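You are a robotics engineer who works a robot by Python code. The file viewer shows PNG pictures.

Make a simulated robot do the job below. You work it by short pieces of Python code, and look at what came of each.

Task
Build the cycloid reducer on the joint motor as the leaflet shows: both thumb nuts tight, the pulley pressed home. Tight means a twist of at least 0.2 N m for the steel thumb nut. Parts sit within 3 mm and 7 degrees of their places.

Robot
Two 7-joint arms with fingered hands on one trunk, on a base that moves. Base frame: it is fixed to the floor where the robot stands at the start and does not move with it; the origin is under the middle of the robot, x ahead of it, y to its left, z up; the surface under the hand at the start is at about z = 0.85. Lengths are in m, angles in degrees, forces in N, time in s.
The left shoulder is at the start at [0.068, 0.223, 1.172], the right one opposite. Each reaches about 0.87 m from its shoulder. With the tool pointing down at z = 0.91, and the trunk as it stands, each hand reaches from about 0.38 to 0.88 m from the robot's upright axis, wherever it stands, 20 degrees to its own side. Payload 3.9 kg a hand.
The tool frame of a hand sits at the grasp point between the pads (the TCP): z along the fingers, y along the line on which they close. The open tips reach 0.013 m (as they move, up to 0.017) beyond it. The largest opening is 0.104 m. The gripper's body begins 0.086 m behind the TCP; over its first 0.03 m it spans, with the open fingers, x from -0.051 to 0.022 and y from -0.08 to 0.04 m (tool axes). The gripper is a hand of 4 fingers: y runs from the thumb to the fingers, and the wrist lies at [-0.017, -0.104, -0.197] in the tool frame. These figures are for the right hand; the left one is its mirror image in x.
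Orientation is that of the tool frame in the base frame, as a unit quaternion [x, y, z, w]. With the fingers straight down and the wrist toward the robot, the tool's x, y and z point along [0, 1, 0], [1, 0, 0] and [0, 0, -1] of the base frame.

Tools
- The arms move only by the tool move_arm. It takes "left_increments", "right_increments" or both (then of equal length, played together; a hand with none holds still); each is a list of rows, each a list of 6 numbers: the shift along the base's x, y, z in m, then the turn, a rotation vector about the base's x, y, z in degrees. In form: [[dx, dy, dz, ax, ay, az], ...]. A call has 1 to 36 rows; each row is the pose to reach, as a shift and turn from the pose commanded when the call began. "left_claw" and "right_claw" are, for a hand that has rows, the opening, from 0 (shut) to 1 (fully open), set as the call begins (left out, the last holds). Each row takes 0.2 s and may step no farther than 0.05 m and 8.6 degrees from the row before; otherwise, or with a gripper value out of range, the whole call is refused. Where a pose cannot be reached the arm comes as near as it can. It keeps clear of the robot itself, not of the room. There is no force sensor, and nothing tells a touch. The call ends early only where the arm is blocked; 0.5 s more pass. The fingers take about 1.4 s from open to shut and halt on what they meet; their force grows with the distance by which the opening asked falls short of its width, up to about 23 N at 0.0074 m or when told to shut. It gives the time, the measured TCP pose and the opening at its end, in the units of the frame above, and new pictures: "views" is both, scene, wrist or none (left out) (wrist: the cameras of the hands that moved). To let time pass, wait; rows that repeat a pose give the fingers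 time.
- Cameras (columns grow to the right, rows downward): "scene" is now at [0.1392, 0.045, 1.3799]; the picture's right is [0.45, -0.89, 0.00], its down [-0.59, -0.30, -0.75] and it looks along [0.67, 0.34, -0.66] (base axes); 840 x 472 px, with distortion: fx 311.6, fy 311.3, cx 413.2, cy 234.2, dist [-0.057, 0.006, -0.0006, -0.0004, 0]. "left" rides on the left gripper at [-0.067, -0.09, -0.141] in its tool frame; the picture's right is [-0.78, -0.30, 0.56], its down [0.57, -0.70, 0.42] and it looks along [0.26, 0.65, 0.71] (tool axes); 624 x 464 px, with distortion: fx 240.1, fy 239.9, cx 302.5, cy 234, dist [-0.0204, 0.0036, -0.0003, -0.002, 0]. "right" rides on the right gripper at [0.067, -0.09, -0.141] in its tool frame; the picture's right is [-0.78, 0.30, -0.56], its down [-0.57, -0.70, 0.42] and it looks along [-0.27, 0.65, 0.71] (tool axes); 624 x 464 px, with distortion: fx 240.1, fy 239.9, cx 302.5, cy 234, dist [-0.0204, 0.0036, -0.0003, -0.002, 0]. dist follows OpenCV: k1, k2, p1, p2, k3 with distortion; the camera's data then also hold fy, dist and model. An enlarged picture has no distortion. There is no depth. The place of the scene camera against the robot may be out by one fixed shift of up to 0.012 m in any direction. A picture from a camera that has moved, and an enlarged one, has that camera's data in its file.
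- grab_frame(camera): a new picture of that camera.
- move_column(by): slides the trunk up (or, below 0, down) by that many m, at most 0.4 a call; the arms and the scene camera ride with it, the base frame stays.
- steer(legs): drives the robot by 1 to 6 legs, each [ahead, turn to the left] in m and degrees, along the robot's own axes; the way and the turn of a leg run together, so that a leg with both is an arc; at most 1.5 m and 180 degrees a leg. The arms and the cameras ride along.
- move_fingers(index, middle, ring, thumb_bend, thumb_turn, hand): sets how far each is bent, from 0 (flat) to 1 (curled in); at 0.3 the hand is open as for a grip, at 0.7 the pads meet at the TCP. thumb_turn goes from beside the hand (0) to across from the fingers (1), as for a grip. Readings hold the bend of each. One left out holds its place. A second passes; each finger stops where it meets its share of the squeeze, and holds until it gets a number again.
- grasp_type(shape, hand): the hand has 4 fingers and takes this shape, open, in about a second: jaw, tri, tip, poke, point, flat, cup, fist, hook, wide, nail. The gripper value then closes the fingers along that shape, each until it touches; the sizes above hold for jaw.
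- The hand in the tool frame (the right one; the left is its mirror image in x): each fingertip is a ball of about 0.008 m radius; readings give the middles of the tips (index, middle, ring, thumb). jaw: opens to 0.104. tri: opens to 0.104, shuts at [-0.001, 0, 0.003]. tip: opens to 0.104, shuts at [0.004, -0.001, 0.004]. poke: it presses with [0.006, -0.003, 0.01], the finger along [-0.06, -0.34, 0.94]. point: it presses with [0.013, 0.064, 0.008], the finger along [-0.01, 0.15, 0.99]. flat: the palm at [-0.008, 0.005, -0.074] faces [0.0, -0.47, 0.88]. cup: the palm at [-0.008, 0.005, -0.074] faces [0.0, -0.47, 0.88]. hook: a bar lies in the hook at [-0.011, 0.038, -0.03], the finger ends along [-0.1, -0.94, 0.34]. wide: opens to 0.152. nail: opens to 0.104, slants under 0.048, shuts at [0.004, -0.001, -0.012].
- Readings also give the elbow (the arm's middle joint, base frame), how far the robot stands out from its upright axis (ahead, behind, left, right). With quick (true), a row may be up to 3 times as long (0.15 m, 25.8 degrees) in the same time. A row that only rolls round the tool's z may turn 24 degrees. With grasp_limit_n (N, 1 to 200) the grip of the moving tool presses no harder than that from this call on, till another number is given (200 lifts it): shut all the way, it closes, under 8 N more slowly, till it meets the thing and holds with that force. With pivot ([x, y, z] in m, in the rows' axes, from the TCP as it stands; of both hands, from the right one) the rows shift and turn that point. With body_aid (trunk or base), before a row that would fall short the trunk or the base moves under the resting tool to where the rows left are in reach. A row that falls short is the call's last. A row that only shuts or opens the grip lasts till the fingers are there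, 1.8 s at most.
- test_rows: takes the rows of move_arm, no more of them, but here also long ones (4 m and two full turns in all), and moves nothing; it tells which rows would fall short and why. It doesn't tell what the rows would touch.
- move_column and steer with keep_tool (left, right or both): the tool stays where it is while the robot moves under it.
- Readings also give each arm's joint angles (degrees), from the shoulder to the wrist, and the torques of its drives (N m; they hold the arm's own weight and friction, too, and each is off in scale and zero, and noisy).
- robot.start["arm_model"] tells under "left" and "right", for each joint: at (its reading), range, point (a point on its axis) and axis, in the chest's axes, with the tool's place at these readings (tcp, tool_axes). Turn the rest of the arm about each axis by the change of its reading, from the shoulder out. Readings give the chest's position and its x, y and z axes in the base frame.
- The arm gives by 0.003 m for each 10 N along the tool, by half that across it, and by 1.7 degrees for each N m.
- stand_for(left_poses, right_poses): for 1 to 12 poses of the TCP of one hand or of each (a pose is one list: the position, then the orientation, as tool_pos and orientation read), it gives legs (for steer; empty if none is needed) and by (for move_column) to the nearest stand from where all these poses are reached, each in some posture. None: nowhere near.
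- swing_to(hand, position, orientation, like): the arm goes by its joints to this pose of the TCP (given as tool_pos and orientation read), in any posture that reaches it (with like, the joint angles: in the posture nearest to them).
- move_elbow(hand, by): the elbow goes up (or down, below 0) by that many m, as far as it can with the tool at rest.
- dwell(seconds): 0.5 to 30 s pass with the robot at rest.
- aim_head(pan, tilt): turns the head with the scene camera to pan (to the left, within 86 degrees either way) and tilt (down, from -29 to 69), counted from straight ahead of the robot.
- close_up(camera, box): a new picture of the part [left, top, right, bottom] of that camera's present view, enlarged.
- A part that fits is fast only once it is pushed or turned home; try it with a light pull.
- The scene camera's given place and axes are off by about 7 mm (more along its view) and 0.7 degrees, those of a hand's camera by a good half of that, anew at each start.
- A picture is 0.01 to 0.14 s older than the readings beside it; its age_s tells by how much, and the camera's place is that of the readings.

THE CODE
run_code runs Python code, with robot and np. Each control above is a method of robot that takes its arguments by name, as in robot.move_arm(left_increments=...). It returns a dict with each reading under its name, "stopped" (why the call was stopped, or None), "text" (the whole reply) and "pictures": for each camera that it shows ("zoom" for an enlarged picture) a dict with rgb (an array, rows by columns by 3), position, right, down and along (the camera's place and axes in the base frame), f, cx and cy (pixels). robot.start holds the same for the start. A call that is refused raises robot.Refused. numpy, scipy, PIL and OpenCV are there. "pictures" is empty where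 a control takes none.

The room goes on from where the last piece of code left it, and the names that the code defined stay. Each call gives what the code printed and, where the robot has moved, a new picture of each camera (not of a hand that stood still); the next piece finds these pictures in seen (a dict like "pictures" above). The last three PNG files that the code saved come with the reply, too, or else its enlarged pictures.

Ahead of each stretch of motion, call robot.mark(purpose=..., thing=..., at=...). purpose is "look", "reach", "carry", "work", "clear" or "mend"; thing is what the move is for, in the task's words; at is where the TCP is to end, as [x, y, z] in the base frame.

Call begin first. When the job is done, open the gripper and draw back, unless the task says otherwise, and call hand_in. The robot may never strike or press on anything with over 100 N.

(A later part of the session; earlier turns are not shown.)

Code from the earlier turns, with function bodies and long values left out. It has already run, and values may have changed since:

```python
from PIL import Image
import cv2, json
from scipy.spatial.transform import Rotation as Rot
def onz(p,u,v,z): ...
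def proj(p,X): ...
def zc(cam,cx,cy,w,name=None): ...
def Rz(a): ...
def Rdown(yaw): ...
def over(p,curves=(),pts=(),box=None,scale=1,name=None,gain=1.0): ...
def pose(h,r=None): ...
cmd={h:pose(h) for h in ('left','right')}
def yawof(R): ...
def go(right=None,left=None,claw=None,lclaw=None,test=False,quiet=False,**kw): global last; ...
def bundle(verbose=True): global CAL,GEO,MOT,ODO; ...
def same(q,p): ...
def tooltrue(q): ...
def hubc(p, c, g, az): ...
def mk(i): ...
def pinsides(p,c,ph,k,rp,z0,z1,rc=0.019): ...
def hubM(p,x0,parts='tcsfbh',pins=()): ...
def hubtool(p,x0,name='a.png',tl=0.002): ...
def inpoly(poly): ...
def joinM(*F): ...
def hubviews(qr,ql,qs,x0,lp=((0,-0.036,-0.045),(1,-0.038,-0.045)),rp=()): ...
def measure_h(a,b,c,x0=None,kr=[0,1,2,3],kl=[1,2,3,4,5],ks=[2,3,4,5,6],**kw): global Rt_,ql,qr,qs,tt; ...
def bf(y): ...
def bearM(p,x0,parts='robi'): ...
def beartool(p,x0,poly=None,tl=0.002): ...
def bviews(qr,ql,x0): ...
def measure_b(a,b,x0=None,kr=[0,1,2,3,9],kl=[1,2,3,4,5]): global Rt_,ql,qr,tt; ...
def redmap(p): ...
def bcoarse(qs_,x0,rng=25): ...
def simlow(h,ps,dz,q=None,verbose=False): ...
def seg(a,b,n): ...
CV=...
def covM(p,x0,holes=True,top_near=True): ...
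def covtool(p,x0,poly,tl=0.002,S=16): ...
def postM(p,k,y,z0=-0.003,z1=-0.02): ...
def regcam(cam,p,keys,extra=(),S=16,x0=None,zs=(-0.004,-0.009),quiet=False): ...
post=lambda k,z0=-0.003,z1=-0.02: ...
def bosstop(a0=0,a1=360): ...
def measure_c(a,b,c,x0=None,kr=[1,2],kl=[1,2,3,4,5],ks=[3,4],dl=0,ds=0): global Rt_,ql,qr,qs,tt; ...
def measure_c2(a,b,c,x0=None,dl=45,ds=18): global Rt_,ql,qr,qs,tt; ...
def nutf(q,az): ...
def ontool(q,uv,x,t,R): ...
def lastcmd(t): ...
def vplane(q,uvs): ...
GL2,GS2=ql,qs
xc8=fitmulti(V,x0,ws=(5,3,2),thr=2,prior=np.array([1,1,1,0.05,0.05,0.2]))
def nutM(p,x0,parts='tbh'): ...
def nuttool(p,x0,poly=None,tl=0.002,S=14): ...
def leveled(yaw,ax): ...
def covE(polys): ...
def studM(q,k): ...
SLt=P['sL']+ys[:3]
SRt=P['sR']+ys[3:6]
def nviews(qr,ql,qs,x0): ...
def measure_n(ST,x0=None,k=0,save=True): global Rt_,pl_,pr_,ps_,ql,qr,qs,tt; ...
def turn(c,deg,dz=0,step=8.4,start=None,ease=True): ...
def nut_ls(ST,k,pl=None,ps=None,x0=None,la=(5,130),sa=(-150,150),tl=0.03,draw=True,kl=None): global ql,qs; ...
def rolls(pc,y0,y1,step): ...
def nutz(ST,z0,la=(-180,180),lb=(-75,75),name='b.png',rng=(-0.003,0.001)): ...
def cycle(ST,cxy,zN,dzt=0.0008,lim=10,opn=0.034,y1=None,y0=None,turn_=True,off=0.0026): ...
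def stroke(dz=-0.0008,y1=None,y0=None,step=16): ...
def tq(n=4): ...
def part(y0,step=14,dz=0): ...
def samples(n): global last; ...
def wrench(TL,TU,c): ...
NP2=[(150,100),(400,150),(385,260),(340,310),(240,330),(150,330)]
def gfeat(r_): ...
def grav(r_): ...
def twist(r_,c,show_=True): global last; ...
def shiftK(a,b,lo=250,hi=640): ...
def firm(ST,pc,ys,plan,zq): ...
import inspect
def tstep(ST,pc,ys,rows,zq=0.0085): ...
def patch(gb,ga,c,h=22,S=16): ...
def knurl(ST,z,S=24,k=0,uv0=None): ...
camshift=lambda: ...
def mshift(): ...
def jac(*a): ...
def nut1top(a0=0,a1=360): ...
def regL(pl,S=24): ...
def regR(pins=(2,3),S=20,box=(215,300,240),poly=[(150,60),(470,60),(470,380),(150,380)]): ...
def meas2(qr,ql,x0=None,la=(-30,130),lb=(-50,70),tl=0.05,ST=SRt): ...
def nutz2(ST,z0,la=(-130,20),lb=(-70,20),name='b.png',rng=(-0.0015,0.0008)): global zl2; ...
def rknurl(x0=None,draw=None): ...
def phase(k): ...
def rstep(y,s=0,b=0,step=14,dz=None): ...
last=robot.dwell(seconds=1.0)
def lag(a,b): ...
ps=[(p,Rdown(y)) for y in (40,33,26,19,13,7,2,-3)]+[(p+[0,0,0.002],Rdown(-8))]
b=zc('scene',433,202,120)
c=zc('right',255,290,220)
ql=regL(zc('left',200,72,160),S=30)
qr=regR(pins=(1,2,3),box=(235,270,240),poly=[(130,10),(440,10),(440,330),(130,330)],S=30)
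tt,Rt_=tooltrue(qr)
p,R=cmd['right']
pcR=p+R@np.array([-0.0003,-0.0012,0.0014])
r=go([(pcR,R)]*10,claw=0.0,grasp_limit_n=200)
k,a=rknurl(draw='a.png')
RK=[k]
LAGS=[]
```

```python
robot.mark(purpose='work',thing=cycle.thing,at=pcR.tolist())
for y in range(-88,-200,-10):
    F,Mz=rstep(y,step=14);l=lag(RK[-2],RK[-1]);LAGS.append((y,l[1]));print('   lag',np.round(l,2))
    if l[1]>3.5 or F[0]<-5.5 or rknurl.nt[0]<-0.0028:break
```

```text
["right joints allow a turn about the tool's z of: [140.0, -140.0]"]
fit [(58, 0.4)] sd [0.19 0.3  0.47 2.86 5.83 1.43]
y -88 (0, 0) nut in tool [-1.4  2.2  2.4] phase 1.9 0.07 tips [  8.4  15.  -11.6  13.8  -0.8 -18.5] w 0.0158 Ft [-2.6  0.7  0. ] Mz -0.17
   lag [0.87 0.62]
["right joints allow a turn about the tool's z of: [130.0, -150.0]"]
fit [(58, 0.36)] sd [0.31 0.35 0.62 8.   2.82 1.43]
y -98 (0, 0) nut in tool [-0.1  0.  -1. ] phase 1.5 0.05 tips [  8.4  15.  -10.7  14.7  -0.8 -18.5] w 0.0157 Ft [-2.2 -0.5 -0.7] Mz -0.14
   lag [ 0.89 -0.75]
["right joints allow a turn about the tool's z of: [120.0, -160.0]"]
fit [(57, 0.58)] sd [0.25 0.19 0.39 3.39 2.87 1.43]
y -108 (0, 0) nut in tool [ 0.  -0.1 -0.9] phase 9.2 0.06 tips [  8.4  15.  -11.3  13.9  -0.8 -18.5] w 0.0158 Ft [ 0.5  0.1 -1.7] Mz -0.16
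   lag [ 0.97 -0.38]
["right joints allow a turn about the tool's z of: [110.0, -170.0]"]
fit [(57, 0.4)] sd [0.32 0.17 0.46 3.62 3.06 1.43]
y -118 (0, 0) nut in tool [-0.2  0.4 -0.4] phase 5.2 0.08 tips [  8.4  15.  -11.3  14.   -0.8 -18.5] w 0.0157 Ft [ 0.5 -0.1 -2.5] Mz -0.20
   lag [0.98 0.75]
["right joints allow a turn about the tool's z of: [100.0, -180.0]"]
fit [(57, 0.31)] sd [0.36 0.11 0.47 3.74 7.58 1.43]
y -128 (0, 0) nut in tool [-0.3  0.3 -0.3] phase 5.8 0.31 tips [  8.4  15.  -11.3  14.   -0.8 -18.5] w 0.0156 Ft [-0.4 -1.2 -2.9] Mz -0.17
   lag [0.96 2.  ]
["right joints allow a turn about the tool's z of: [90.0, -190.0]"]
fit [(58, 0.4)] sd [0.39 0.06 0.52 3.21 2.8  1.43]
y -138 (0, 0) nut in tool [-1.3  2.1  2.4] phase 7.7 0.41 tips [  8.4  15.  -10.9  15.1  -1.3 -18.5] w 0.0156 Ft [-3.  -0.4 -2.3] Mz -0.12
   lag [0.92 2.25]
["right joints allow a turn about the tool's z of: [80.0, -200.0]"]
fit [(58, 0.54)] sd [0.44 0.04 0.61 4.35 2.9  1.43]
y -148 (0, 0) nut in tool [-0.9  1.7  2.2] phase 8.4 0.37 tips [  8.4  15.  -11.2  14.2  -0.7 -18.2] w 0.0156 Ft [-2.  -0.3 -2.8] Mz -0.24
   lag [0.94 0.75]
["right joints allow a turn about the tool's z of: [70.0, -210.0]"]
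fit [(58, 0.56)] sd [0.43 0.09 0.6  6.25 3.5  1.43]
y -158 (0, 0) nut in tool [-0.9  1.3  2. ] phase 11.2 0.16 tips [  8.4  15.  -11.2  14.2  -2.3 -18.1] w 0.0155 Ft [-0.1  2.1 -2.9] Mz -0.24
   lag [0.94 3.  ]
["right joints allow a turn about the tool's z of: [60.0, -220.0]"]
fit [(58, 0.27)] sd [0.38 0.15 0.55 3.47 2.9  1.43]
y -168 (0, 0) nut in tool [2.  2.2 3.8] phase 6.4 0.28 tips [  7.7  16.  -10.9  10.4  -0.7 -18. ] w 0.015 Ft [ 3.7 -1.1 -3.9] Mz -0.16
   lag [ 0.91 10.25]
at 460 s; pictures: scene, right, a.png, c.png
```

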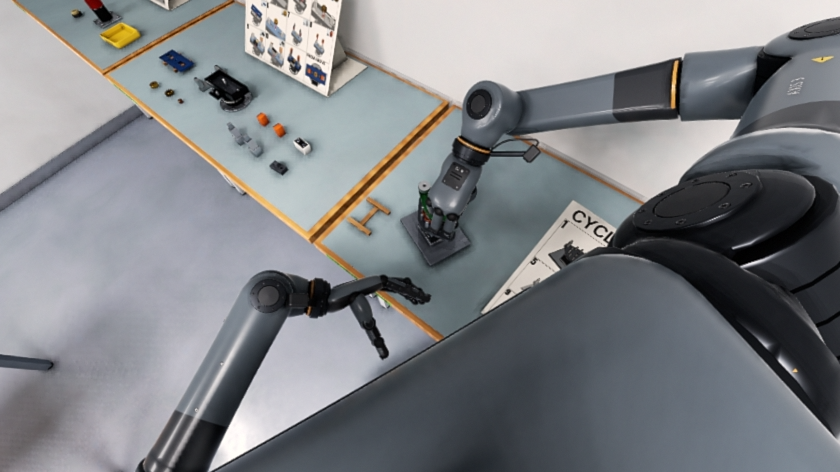

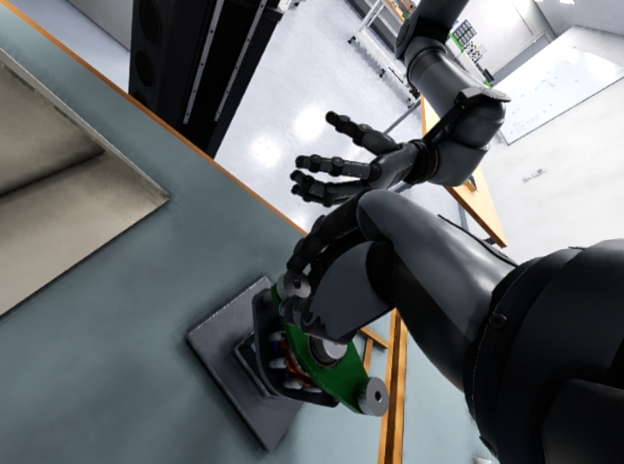

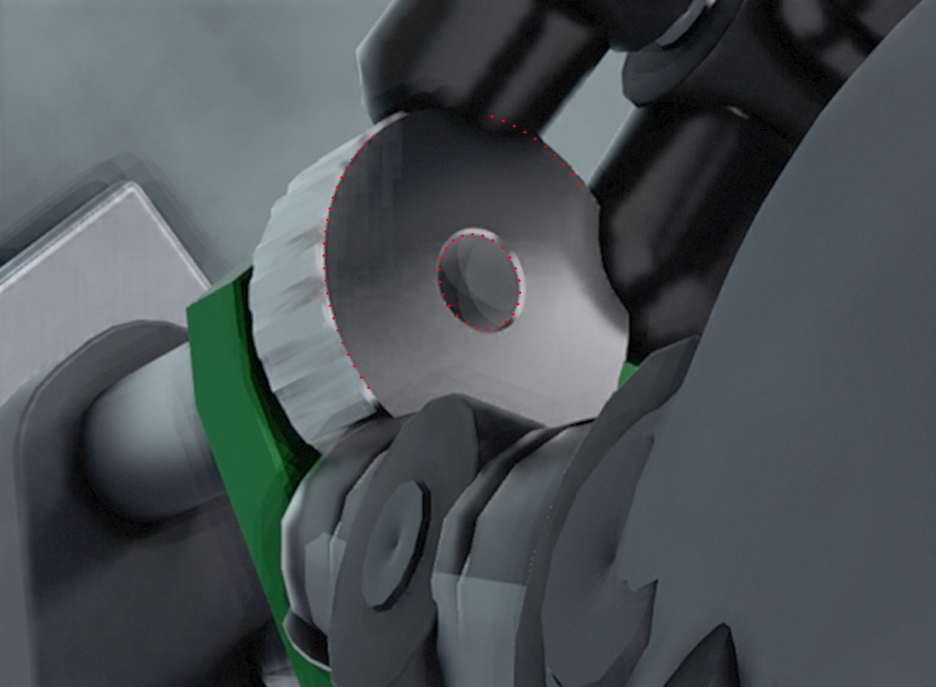

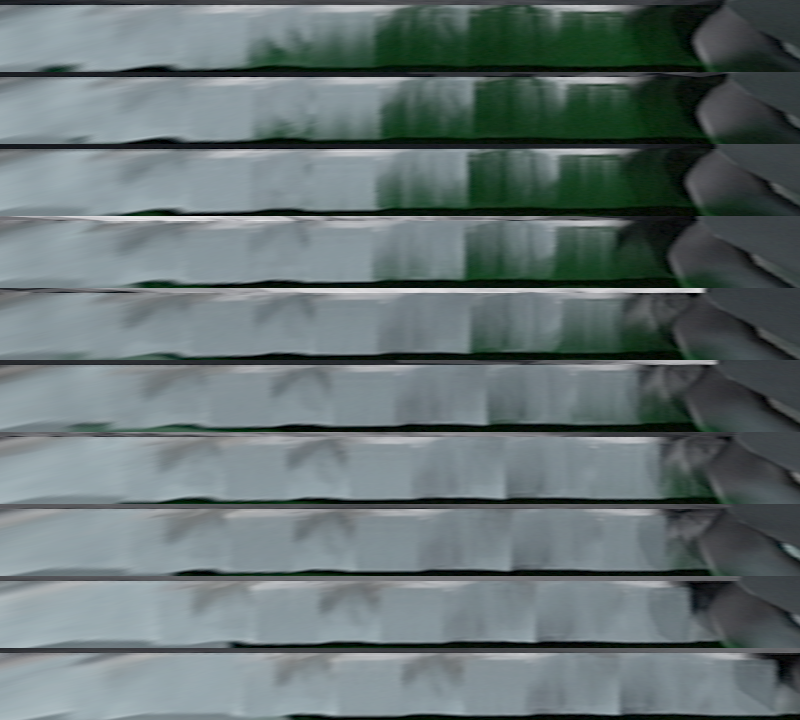

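```python
p,R=cmd['right']
robot.mark(purpose='work',thing=cycle.thing,at=pcR.tolist())
r=go([(p,R),(p,R)]+rolls(p,-168,-50,19),claw=0.034/0.104);cycle.y=-50
ql=regL(zc('left',200,72,160),S=12)
zN=nutz2(SRt,0.0077,la=(-40,130),lb=(-40,70))
xn=nuttool(zc('right',300,280,170),np.r_[cmd['right'][0]+cmd['right'][1]@np.array([0,0,0.002]),0,0,0],NP2)
u=proj(dict(ql,f=240.1,cx=302.5,cy=234),SRt+[0,0,0.003]);zl=same(ql,zc('left',u[0]-2,u[1],80))
R=cmd['right'][1];nt=R.T@(xn[:3]-cmd['right'][0]);t0=SRt+[0,0,zN]-R@nt
G=lambda x,ys,zs:np.array([t0+R@np.array([x,y,z])/1000 for y in ys for z in zs])
over(zl,[G(-0.5,[-34,-30,-26,-22],np.arange(6,17,2)),(G(-11,[22,26,30,34],np.arange(6,17,2)),1)],name='c.png',gain=1.7,scale=1.6);
```

```text
["right joints allow a turn about the tool's z of: [180.0, -100.0]"]
right t=463.5 [0.4269 0.4526 0.9773] yaw -49.8 err mm [-1.9  3.  -1.8] deg [ 0.  -0.1  0.2] w 0.0345 elbow [0.5975, 0.3289, 1.3115] H 1.3487
  q [57.3, 66.7, -81.7, 111.0, -102.7, 103.8, 6.7] tq [10.34, 5.98, 6.39, 1.07, 0.88, 0.72, 0.04]
  tips [[0.0085, 0.0249, 0.0038], [-0.0111, 0.025, 0.004], [-0.0299, -0.0075, -0.0537], [0.0003, -0.0263, 0.0027]] [0.57, 0.57, 0.95, 0.57, 1.0]
left shift [0. 0.] dx [-1.7 -2.6  0.8 -8.2  2.  10.2] n 203 med 0.21
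fit [(79, 0.85)] sd [0.03 0.06 0.04 3.94 1.96 1.43]
nut top over stud 7.89  dy -0.30
fit [(86, 0.29)] sd [0.07 0.36 0.49 2.73 2.81 1.43]
in tool [-0.55  2.7   3.87] tilt [ 0.   -0.01]
at 463 s; pictures: scene, right, b.png, a.png, c.png
```

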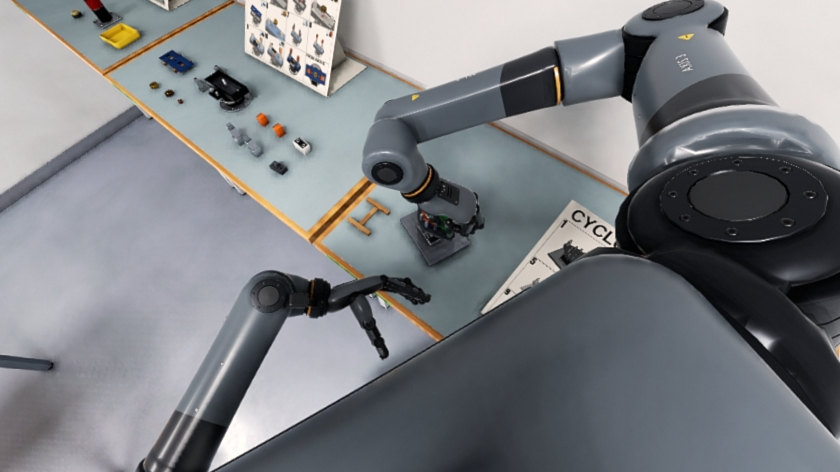

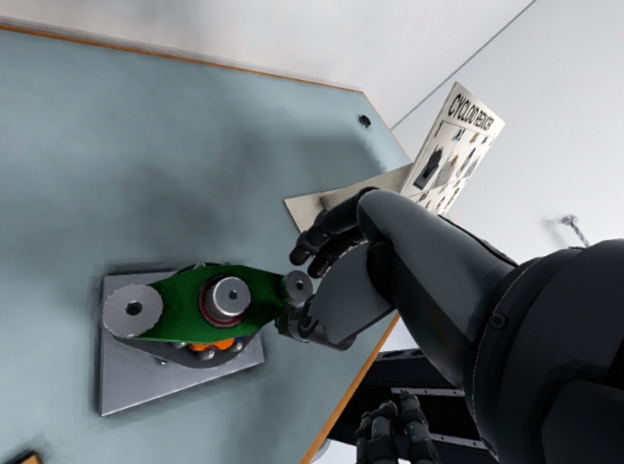

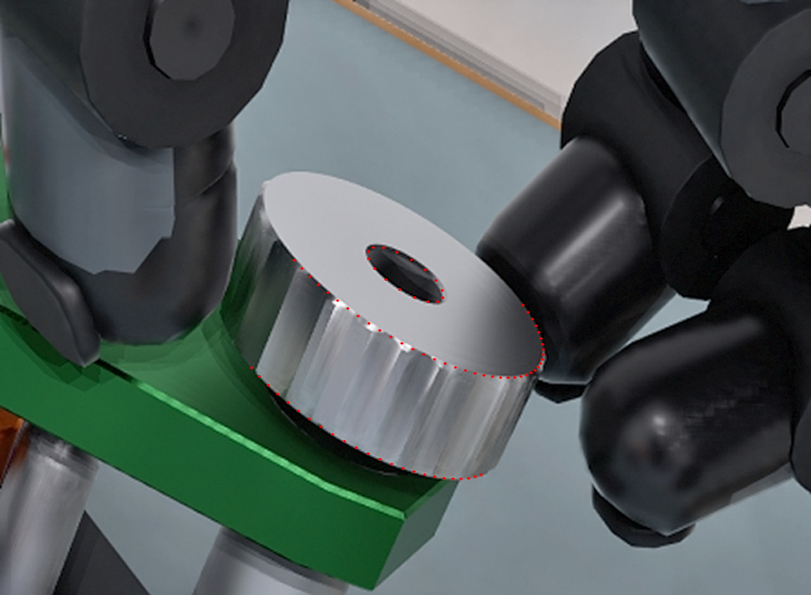

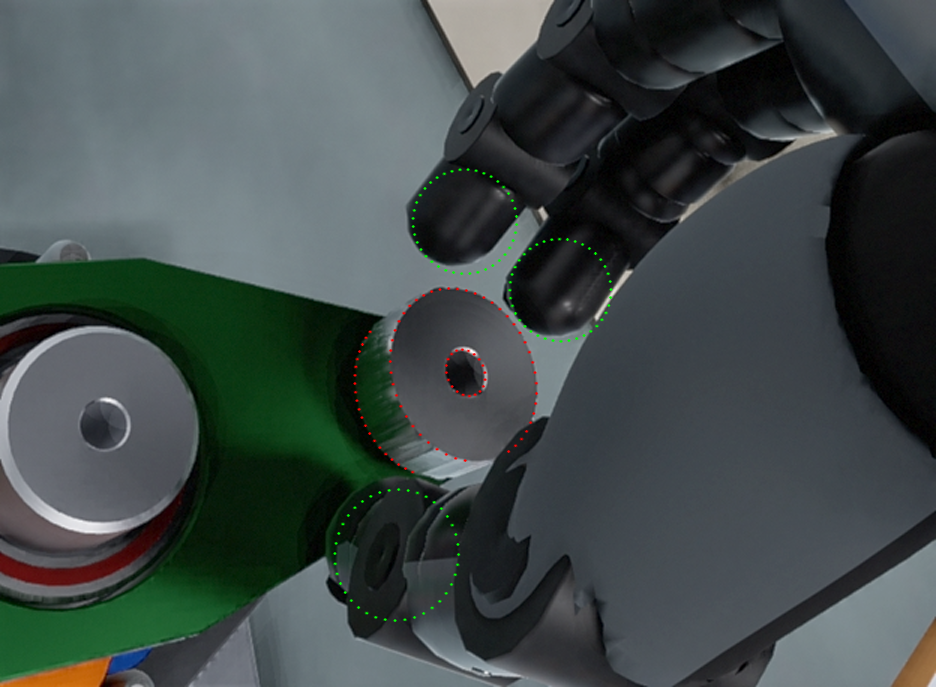

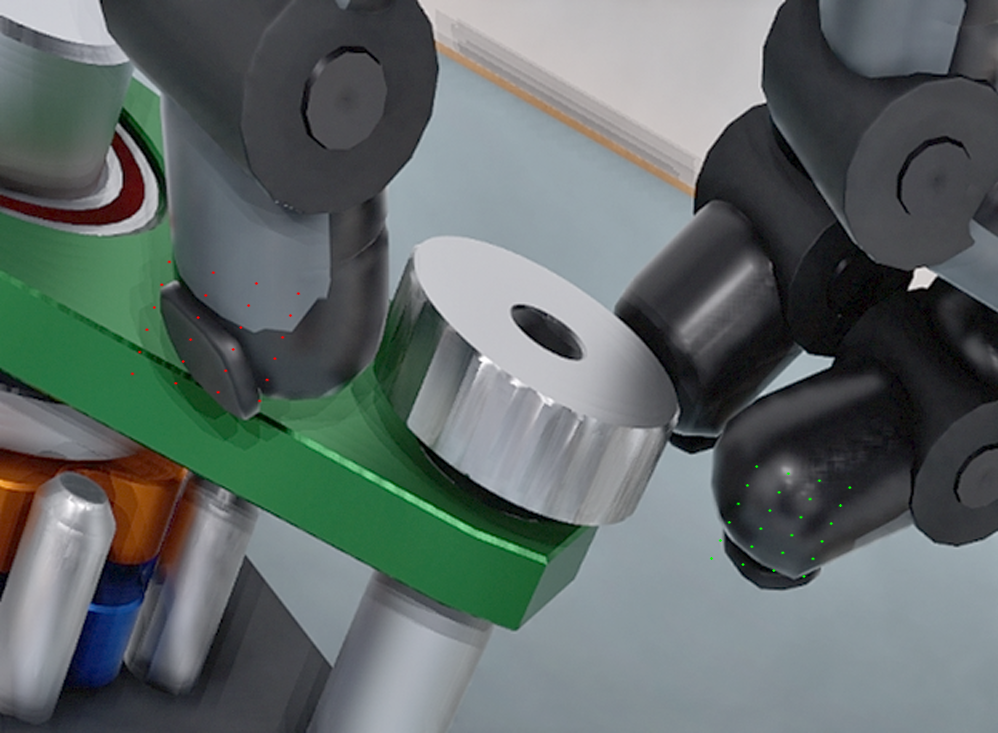

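```python
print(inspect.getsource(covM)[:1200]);
for k in ('CP','COV','CG','CPOLY','CO'):
    if k in globals():print(k,globals()[k])
pr_=zc('right',190,335,240);q=regR(pins=(2,3),box=(190,335,240),poly=[(150,20),(520,20),(520,330),(150,330)],S=30);over(q,[(q['regX'],2)],name='a.png',gain=1.5,scale=1.5)
tt,Rt_=tooltrue(q);print('tool true - cmd',((tt-cmd['right'][0])*1000).round(1),'nut top in tool',(Rt_.T@(SRt+[0,-0.0003,zN]-tt)*1000).round(1))
sc=624/240
for nm,uv in dict(a=(103,275),b=(100,415),c=(264,361)).items():
    X=onz(q,(uv[0]-70)*sc,(uv[1]-(335-240*464/624/2))*sc,0.857);d=X-np.array(MOT[:3]);print(nm,X,(d*1000).round())
```

```text
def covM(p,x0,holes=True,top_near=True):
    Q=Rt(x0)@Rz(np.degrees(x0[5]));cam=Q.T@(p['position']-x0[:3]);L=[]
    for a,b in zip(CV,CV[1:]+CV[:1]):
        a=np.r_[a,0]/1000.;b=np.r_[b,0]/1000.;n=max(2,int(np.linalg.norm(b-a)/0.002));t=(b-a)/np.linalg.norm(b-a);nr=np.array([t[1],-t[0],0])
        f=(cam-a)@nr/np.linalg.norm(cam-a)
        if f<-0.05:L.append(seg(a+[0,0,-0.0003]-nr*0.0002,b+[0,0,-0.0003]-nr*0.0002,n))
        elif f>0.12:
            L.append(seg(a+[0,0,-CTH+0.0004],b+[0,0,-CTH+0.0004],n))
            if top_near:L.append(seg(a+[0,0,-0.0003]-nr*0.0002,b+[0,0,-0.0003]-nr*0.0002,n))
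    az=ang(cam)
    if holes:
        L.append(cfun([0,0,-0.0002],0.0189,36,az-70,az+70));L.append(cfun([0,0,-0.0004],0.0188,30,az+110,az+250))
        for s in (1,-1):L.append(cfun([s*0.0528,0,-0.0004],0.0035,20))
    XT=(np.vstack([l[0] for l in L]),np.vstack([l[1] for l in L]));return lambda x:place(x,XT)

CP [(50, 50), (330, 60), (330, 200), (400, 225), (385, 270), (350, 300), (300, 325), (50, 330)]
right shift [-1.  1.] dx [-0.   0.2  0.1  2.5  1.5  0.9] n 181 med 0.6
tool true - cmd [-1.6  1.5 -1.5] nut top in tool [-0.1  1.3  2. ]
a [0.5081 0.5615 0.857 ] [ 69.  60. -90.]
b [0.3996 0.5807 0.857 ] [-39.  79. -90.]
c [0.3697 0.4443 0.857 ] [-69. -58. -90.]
at 463 s; pictures: a.png
```

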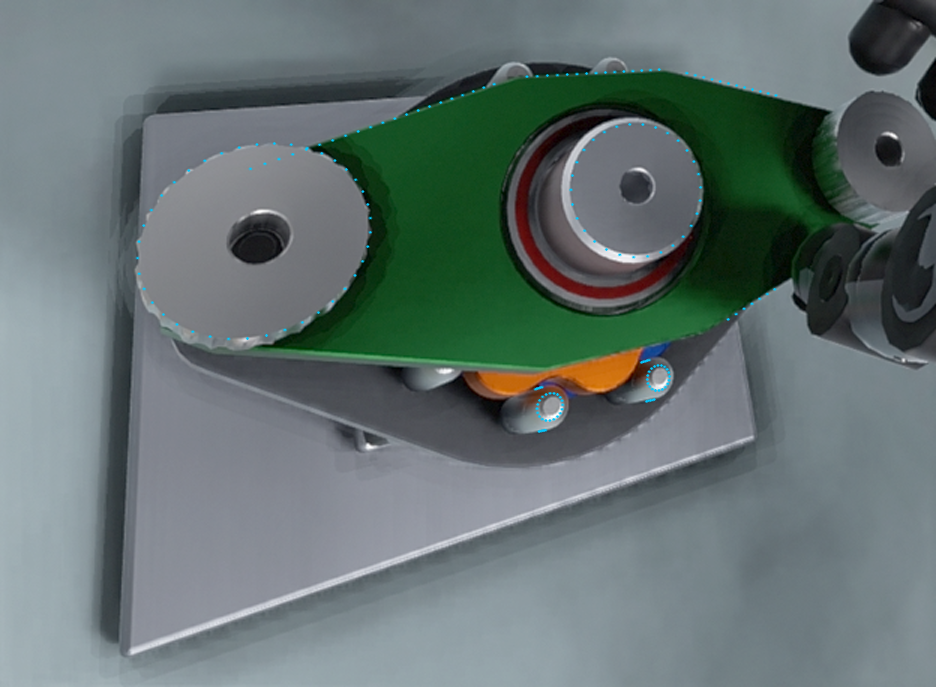

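```python
print(CV,np.degrees(xc8[5]))
Qc=Rz(np.degrees(xc8[5]));poly=np.array([xc8[:3]+Qc@np.r_[v,0]/1000 for v in CV])[:,:2].astype(np.float32)*1000
def cdist(X):return -cv2.pointPolygonTest(poly,(float(X[0]*1000),float(X[1]*1000)),True)
for ST,ys in ((SRt,range(0,-220,-15)),(SLt,range(120,-60,-15))):
  for y in ys:
    R=Rdown(y);print(y,[round(cdist(ST+R@np.array([a,b,0])/1000),1) for a,b in ((9.5,15.5),(-9.5,15.5),(0,-21))])
```

```text
[(62.3, -8.2), (62.3, 8.2), (56.7, 11.9), (15, 25), (-15, 25), (-56.7, 11.9), (-62.3, 8.2), (-62.3, -8.2), (-56.7, -11.9), (-15, -25), (15, -25), (56.7, -11.9)] 78.4683133400264
0 [-4.0, 5.3, 8.8]
-15 [-0.2, 5.7, 7.5]
-30 [2.7, 5.4, 4.9]
-45 [4.6, 7.0, 1.1]
-60 [5.3, 8.4, -3.6]
-75 [5.7, 8.6, -8.8]
-90 [5.3, 7.6, -14.3]
-105 [6.5, 6.0, -18.0]
-120 [8.2, 6.3, -12.5]
-135 [8.6, 6.2, -7.1]
-150 [7.9, 5.9, -2.1]
-165 [6.2, 4.7, 2.2]
-180 [6.2, 2.3, 5.4]
-195 [6.4, -1.0, 7.5]
-210 [6.0, -5.1, 8.1]
120 [5.8, 8.2, -4.2]
105 [6.1, 8.4, -9.4]
90 [5.7, 7.4, -14.9]
75 [6.4, 5.6, -17.5]
60 [8.0, 5.7, -12.0]
45 [8.5, 5.7, -6.6]
30 [7.7, 5.3, -1.6]
15 [5.9, 4.1, 2.7]
0 [5.6, 1.7, 5.9]
-15 [5.8, -1.6, 8.0]
-30 [5.4, -5.7, 8.6]
-45 [4.4, -10.3, 9.0]
at 463 s; pictures: none, as the robot has not moved
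```

```python
TILT=Rot.from_euler('x',5,degrees=True).as_matrix()
p,R=cmd['right'];CN=p+R@np.array([-0.0001,0.0013,0.0020])
NT=np.array([-0.0007,0.0008,0.0002])
def npose(y,s=0,b=0,d=0):
    R=Rdown(y)@TILT;return (CN-R@NT+Rdown(y)@np.array([-s,-b,d])/1000,R)
def nstep(y,s,b,d=0.7,ST=None):
    ST=SRt if ST is None else ST
    y0,s0,b0,d0=nstep.st;n=max(1,int(np.ceil(abs(y-y0)/8.2)),int(np.ceil(abs(b-b0)/4)))
    ps=[npose(y0+(y-y0)*f,s0+(s-s0)*f,b0+(b-b0)*f,d0+(d-d0)*f) for f in np.arange(1,n+1)/n]
    r=go(ps,quiet=True);cycle.y=y;nstep.st=(y,s,b,d)
    k,a=rknurl(draw='a.png');RK.append(k);w=twist(r,ST+[0,0,0.004],False);R=Rdown(y);l=lag(RK[-2],RK[-1])
    print('y',y,(round(s,1),b),'lag %.2f %.1f'%l,'nut turned %.1f'%(y0-y-l[1]),'in tool',(rknurl.nt*1000).round(1),'tips',(np.array(r['right_fingertips'])[[0,1,3],:2].ravel()*1000).round(1),'w',r['right_grip_width'],'Ft',(R.T@w[:3]).round(1),'Mz %.2f'%w[5])
    Image.fromarray(np.vstack(RK[-12:])).save('c.png');return l[1],R.T@w[:3],w[5]
g=npose(-58);t=go([npose(y) for y in range(-58,-165,-16)],test=True)
robot.mark(purpose='work',thing=cycle.thing,at=g[0].tolist())
r=go([((p+g[0])/2,Rdown(-54)@Rot.from_euler('x',2.5,degrees=True).as_matrix()),g]+[g]*11,claw=0.0,grasp_limit_n=200);cycle.y=-58;nstep.st=(-58,0,0,0)
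rknurl.nt=NT.copy();k,a=rknurl(draw='a.png');RK=[k];print(rknurl.nt*1000);w=twist(r,SRt+[0,0,0.004])
KL0=knurl(SRt,zN)
a=zc('left',243,100,70);over(a,name='b.png',gain=1.8,scale=1.5);
```

```text
every row is in reach
right fingertips at the last pose, as now bent (base frame): [[0.411, 0.431, 0.969], [0.402, 0.449, 0.969], [0.418, 0.478, 1.029], [0.452, 0.461, 0.974]]
["right joints allow a turn about the tool's z of: [160.0, -100.0]"]
right t=466.2 [0.4287 0.4516 0.9749] yaw -57.8 err mm [-1.1  2.  -2.4] deg [-0.2 -0.1  0.2] w 0.0173 elbow [0.6066, 0.3118, 1.3162] H 1.3486
  q [54.6, 70.6, -79.3, 111.9, -100.2, 98.2, 10.7] tq [10.27, 6.85, 6.32, 1.15, 1.09, 0.79, 0.07]
  tips [[0.0085, 0.0156, 0.0029], [-0.0111, 0.0161, 0.0031], [-0.0301, -0.0052, -0.0642], [-0.0008, -0.0173, 0.0017]] [0.64, 0.64, 1.0, 0.62, 1.0]
fit [(58, 0.42)] sd [0.05 0.42 0.63 2.83 2.93 1.43]
[-1.3108  1.1774 -1.2658]
F [-0.4 -0.8  0.4] M [-0.    0.    0.03] sd 0.06 res [-2.  -0.4  1.9  0.4 -0.3  0.2  0.1]
at 466 s; pictures: scene, right, a.png, b.png
```

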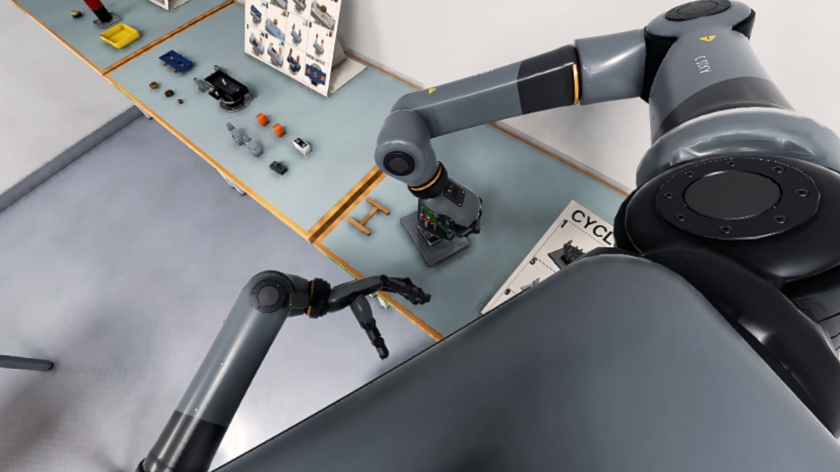

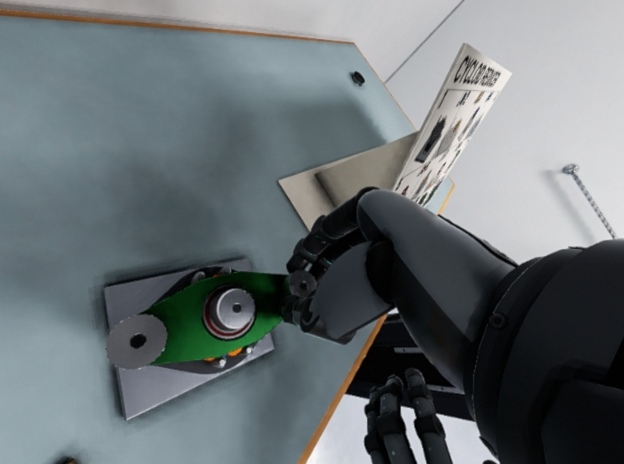

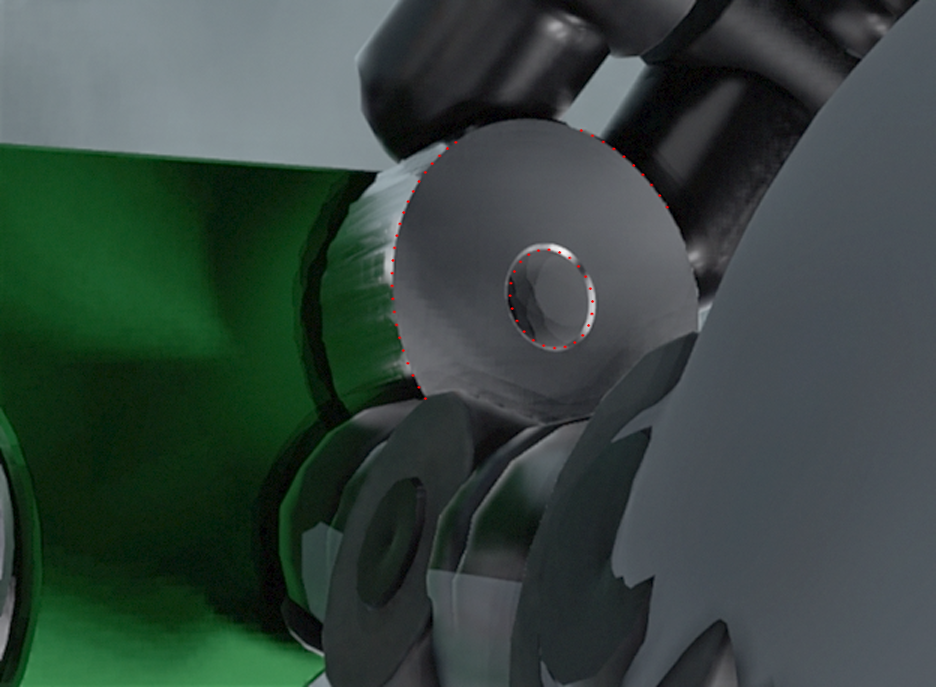

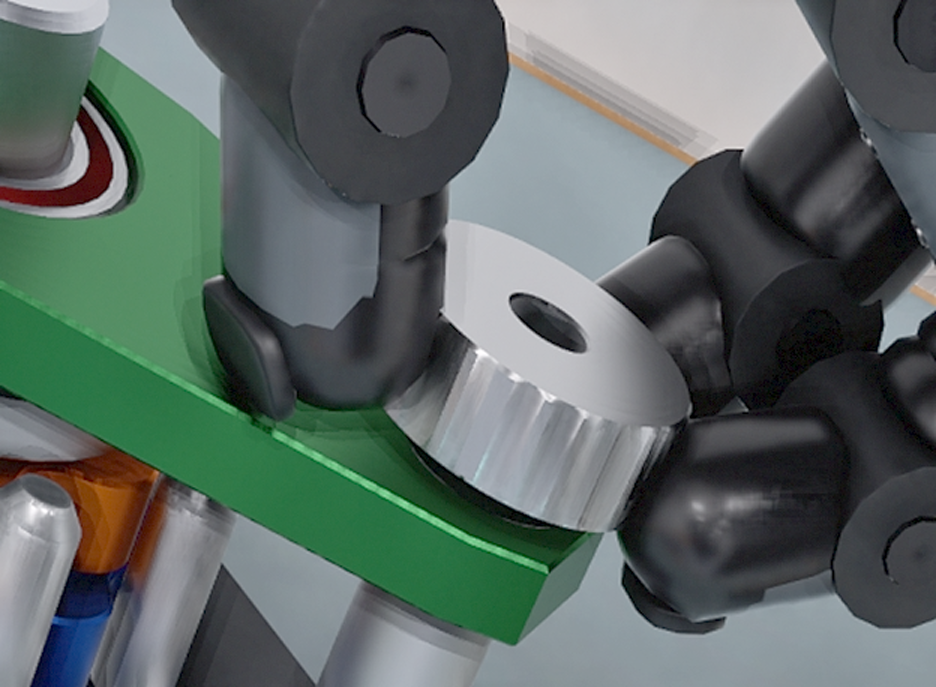

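```python
robot.mark(purpose='work',thing=cycle.thing,at=npose(-130)[0].tolist())
tot=0
for y,s,b in [(-66,1,4),(-74,2,7),(-82,3,7),(-90,3.5,8)]:
    y0=cycle.y;l,F,Mz=nstep(y,s,b,0.0);tot+=y0-y-l
    if abs(rknurl.nt[0]+0.001)>0.0035 or last['right_grip_width']<0.0135 or np.hypot(*F[:2])>14.5:break
print('total',tot)
KL1=knurl(SRt,zN);print(shiftK(KL0,KL1));Image.fromarray(np.vstack([KL0,KL1])).save('d.png')
a=zc('left',243,100,70);over(a,name='b.png',gain=1.8,scale=1.5);Image.fromarray(np.vstack(RK[-12:])).save('c.png')
```

```text
["right joints allow a turn about the tool's z of: [160.0, -110.0]"]
fit [(58, 0.21)] sd [0.14 0.49 0.75 8.5  2.79 1.43]
y -66 (1, 4) lag 0.82 7.4 nut turned 0.6 in tool [-1.2  0.7 -3.3] tips [  8.5  15.6 -11.6  17.2  -2.9 -16.7] w 0.0174 Ft [-3.  -5.2 -1.3] Mz -0.02
["right joints allow a turn about the tool's z of: [150.0, -120.0]"]
fit [(58, 0.24)] sd [0.13 0.28 0.45 6.13 2.8  1.43]
y -74 (2, 7) lag 0.76 6.6 nut turned 1.4 in tool [-1.5  1.4 -3.4] tips [  8.5  15.6 -11.4  17.9  -3.6 -16.2] w 0.0178 Ft [-5.9 -8.2 -0.3] Mz -0.18
["right joints allow a turn about the tool's z of: [140.0, -130.0]"]
fit [(58, 0.24)] sd [0.16 0.26 0.44 6.7  2.82 1.43]
y -82 (3, 7) lag 0.75 6.9 nut turned 1.1 in tool [-3.   1.5 -3.4] tips [  8.4  15.2 -10.7  18.8   1.7 -15.2] w 0.0178 Ft [-7.8 -7.1 -0.8] Mz -0.11
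["right joints allow a turn about the tool's z of: [290.0, -140.0]"]
fit [(54, 0.72)] sd [0.34 0.45 0.82 2.87 3.11 1.43]
y -90 (3.5, 8) lag 0.24 9.8 nut turned -1.8 in tool [-7.7  5.9  2.8] tips [  7.9  13.2 -11.2  20.5   3.9 -12.9] w 0.0169 Ft [-8.8 -9.2  2. ] Mz -0.16
total 1.375
(np.float64(0.8133592583276774), 2.625)
at 469 s; pictures: scene, right, d.png, b.png, c.png
```

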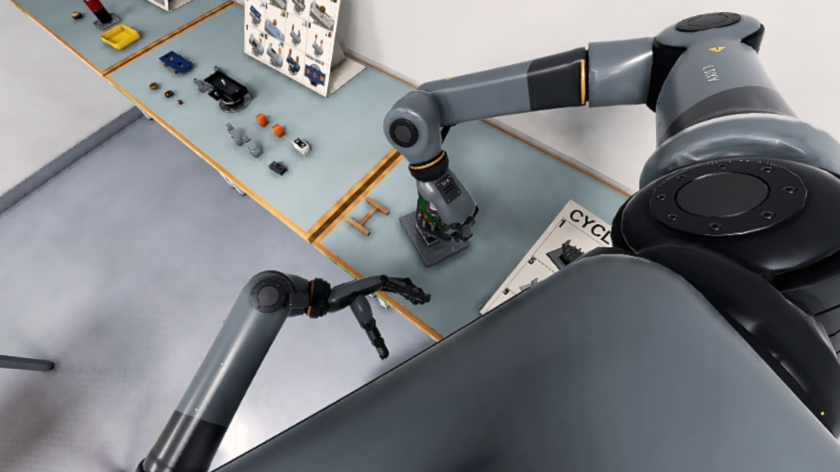

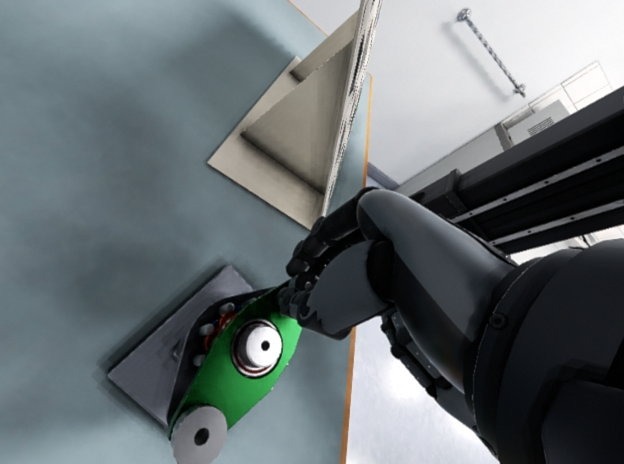

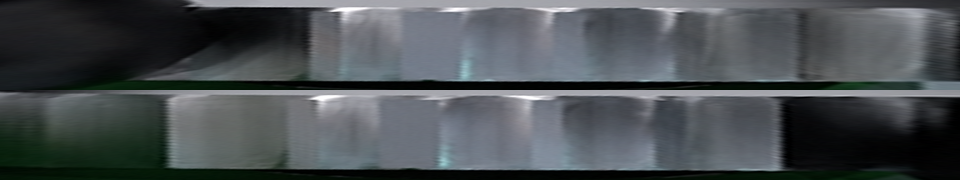

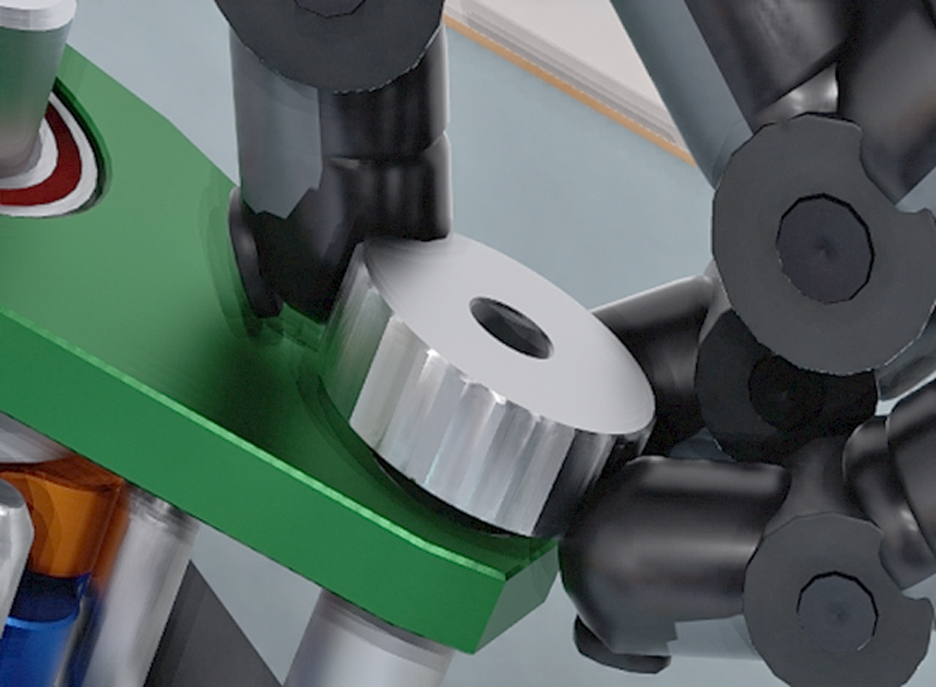

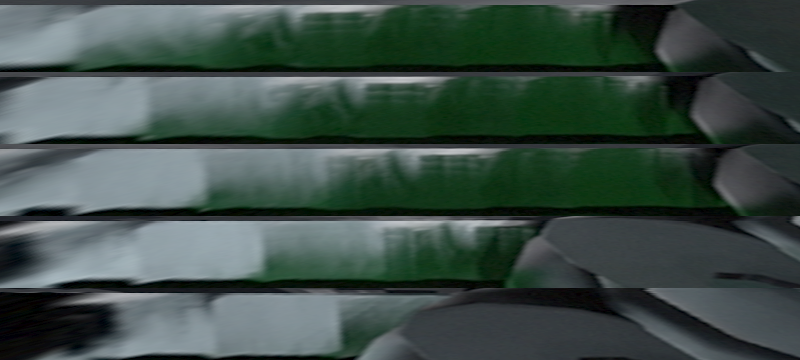

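```python
robot.mark(purpose='work',thing=cycle.thing,at=npose(-84)[0].tolist())
a0=npose(-90,1.5,3.5);NT=np.array([-0.0007,0.0008,0.0013])
r=go([a0,npose(-89),npose(-89),npose(-87),npose(-84)],claw=0.034/0.104,quiet=True);g=npose(-84);cycle.y=-84;nstep.st=(-84,0,0,0)
xn=nuttool(zc('right',300,280,170),np.r_[g[0]+g[1]@NT,0,0,0],NP2);KL2=knurl(SRt,zN);print('nut',shiftK(KL0,KL2))
PIC=[]
for lim,n in ((8,8),(16,4),(200,5)):
    r=go([g]*n,claw=0.0,grasp_limit_n=lim,quiet=True)
    print(lim,'t',r['time'],'w',r['right_grip_width'],(np.array(r['right_fingertips'])[[0,1,3]]*1000).round(1).tolist(),r['right_bend'],twist(r,SRt+[0,0,0.004],False).round(2))
    PIC.append(zc('left',243,100,70))
Image.fromarray(np.vstack([over(p,gain=1.8)[60:440] for p in PIC])).save('b.png')
```

```text
["right joints allow a turn about the tool's z of: [140.0, -120.0]"]
fit [(80, 0.51)] sd [0.26 0.35 0.68 2.79 3.66 1.43]
in tool [-6.07  1.16  2.81] tilt [-0.   -0.05]
nut (np.float64(0.819021728098472), 2.25)
["right joints allow a turn about the tool's z of: [140.0, -120.0]"]
8 t 472.7 w 0.0171 [[8.0, 12.9, 4.0], [-11.2, 17.5, 4.6], [-0.3, -19.1, 3.1]] [0.66, 0.62, 1.0, 0.63, 1.0] [-0.88 -0.31 -0.91 -0.01 -0.01  0.02]
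["right joints allow a turn about the tool's z of: [140.0, -120.0]"]
16 t 473.6 w 0.0166 [[7.1, 12.4, 3.1], [-11.2, 17.5, 4.6], [-0.1, -18.9, 3.0]] [0.67, 0.63, 1.0, 0.63, 1.0] [-1.55 -0.18  0.58 -0.    0.   -0.02]
["right joints allow a turn about the tool's z of: [140.0, -120.0]"]
200 t 474.7 w 0.0155 [[7.8, 11.1, 3.4], [-10.4, 17.3, 3.9], [-0.1, -17.0, 3.8]] [0.69, 0.63, 1.0, 0.63, 1.0] [-2.06 -0.59  1.32 -0.01 -0.01 -0.01]
at 475 s; pictures: scene, right, a.png, b.png
```

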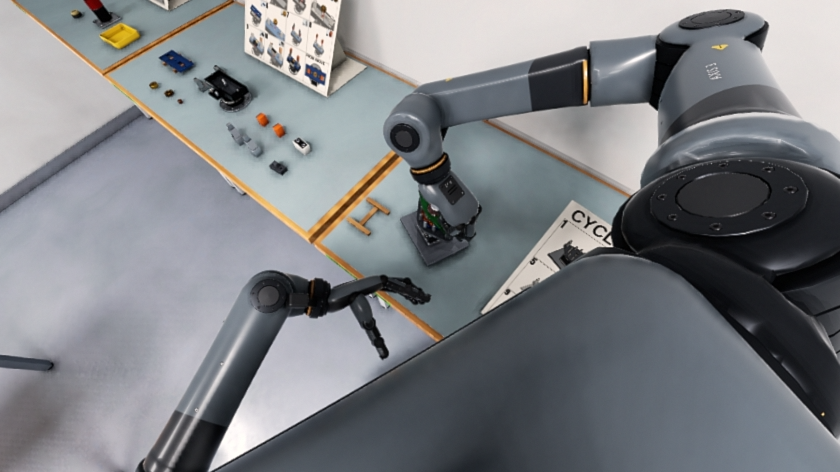

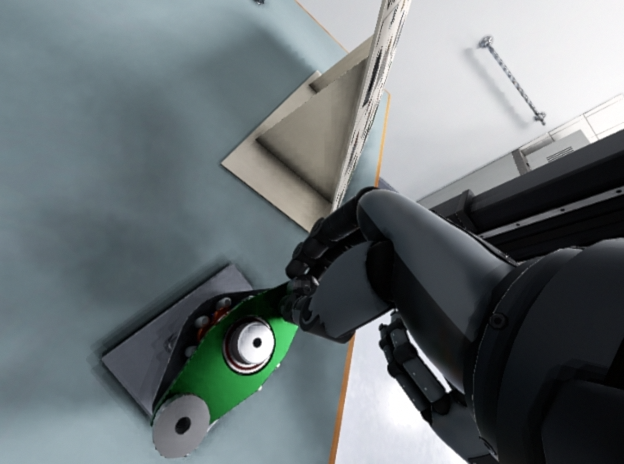

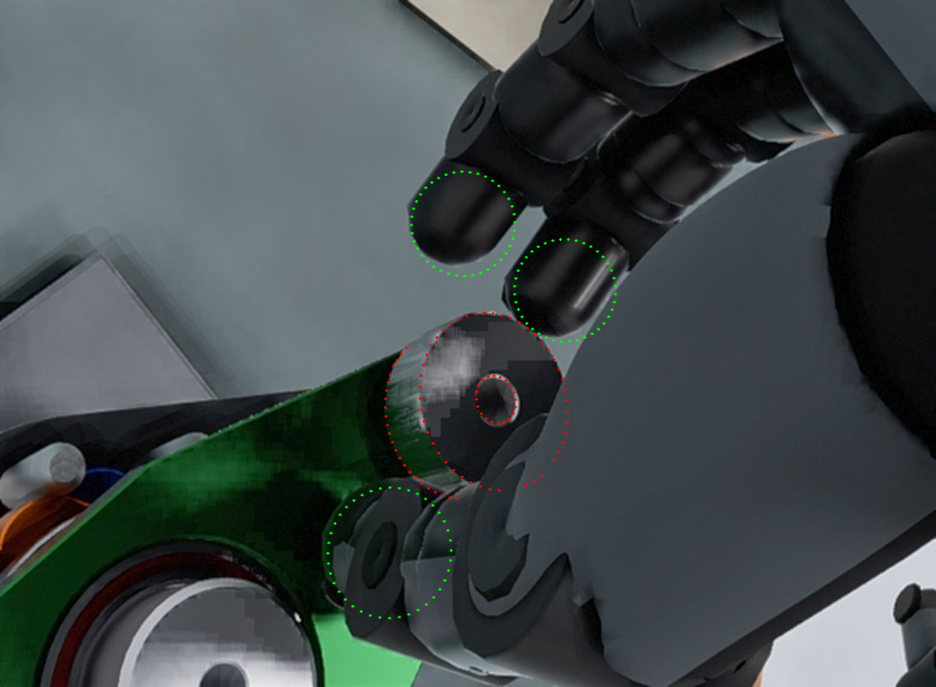

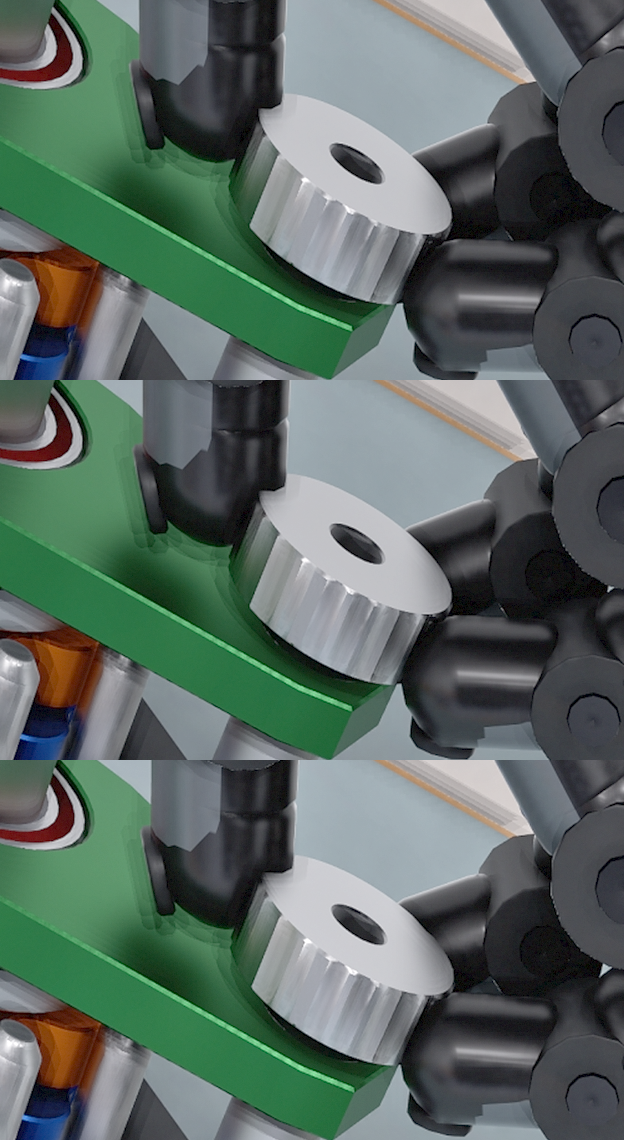

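```python
robot.mark(purpose='look',thing=cycle.thing,at=(g[0]+[0,0,0.006]).tolist())
r=go([g]*2,claw=0.0,grasp_limit_n=8,quiet=True);z0=pose('right')[0];w0=twist(r,SRt+[0,0,0.004],False)
print('w',r['right_grip_width'],(np.array(r['right_fingertips'])[[0,1,3]]*1000).round(1).tolist(),w0.round(2))
PIC=[zc('left',243,100,70)]
for dz in (0.002,0.004,0.0058):
    r=go([(g[0]+[0,0,dz],g[1])],quiet=True);w=twist(r,SRt+[0,0,0.004],False);PIC.append(zc('left',243,100,70))
    print(dz,'rise',((pose('right')[0]-z0)*1000).round(1),'w',r['right_grip_width'],(np.array(r['right_fingertips'])[[0,1,3]]*1000).round(1).tolist(),w.round(2))
    if w[2]>14.5 or (pose('right')[0]-z0)[2]>0.0035:break
Image.fromarray(np.vstack([over(p,gain=1.8)[60:440] for p in PIC])).save('b.png')
```

```text
["right joints allow a turn about the tool's z of: [140.0, -120.0]"]
w 0.0159 [[8.7, 12.0, 3.8], [-11.5, 18.3, 4.5], [0.3, -17.8, 3.0]] [-2.14 -0.34 -0.41  0.   -0.01 -0.01]
["right joints allow a turn about the tool's z of: [130.0, -120.0]"]
0.002 rise [-0.4  1.1  0.1] w 0.0164 [[8.7, 12.0, 3.8], [-10.8, 16.6, 4.1], [0.3, -17.8, 3.0]] [-1.39 -0.98  4.27 -0.    0.   -0.03]
["right joints allow a turn about the tool's z of: [130.0, -120.0]"]
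0.004 rise [-0.3  1.5  1.1] w 0.0167 [[7.9, 13.5, 4.1], [-11.6, 18.0, 4.7], [0.3, -17.8, 3.0]] [-1.71  0.42  7.9  -0.01 -0.   -0.04]
["right joints allow a turn about the tool's z of: [130.0, -120.0]"]
0.0058 rise [-0.5  2.1  2.7] w 0.0167 [[7.9, 13.5, 4.1], [-11.6, 18.0, 4.7], [0.3, -17.8, 3.0]] [-2.05  0.67  8.79 -0.    0.   -0.  ]
at 477 s; pictures: scene, b.png
```

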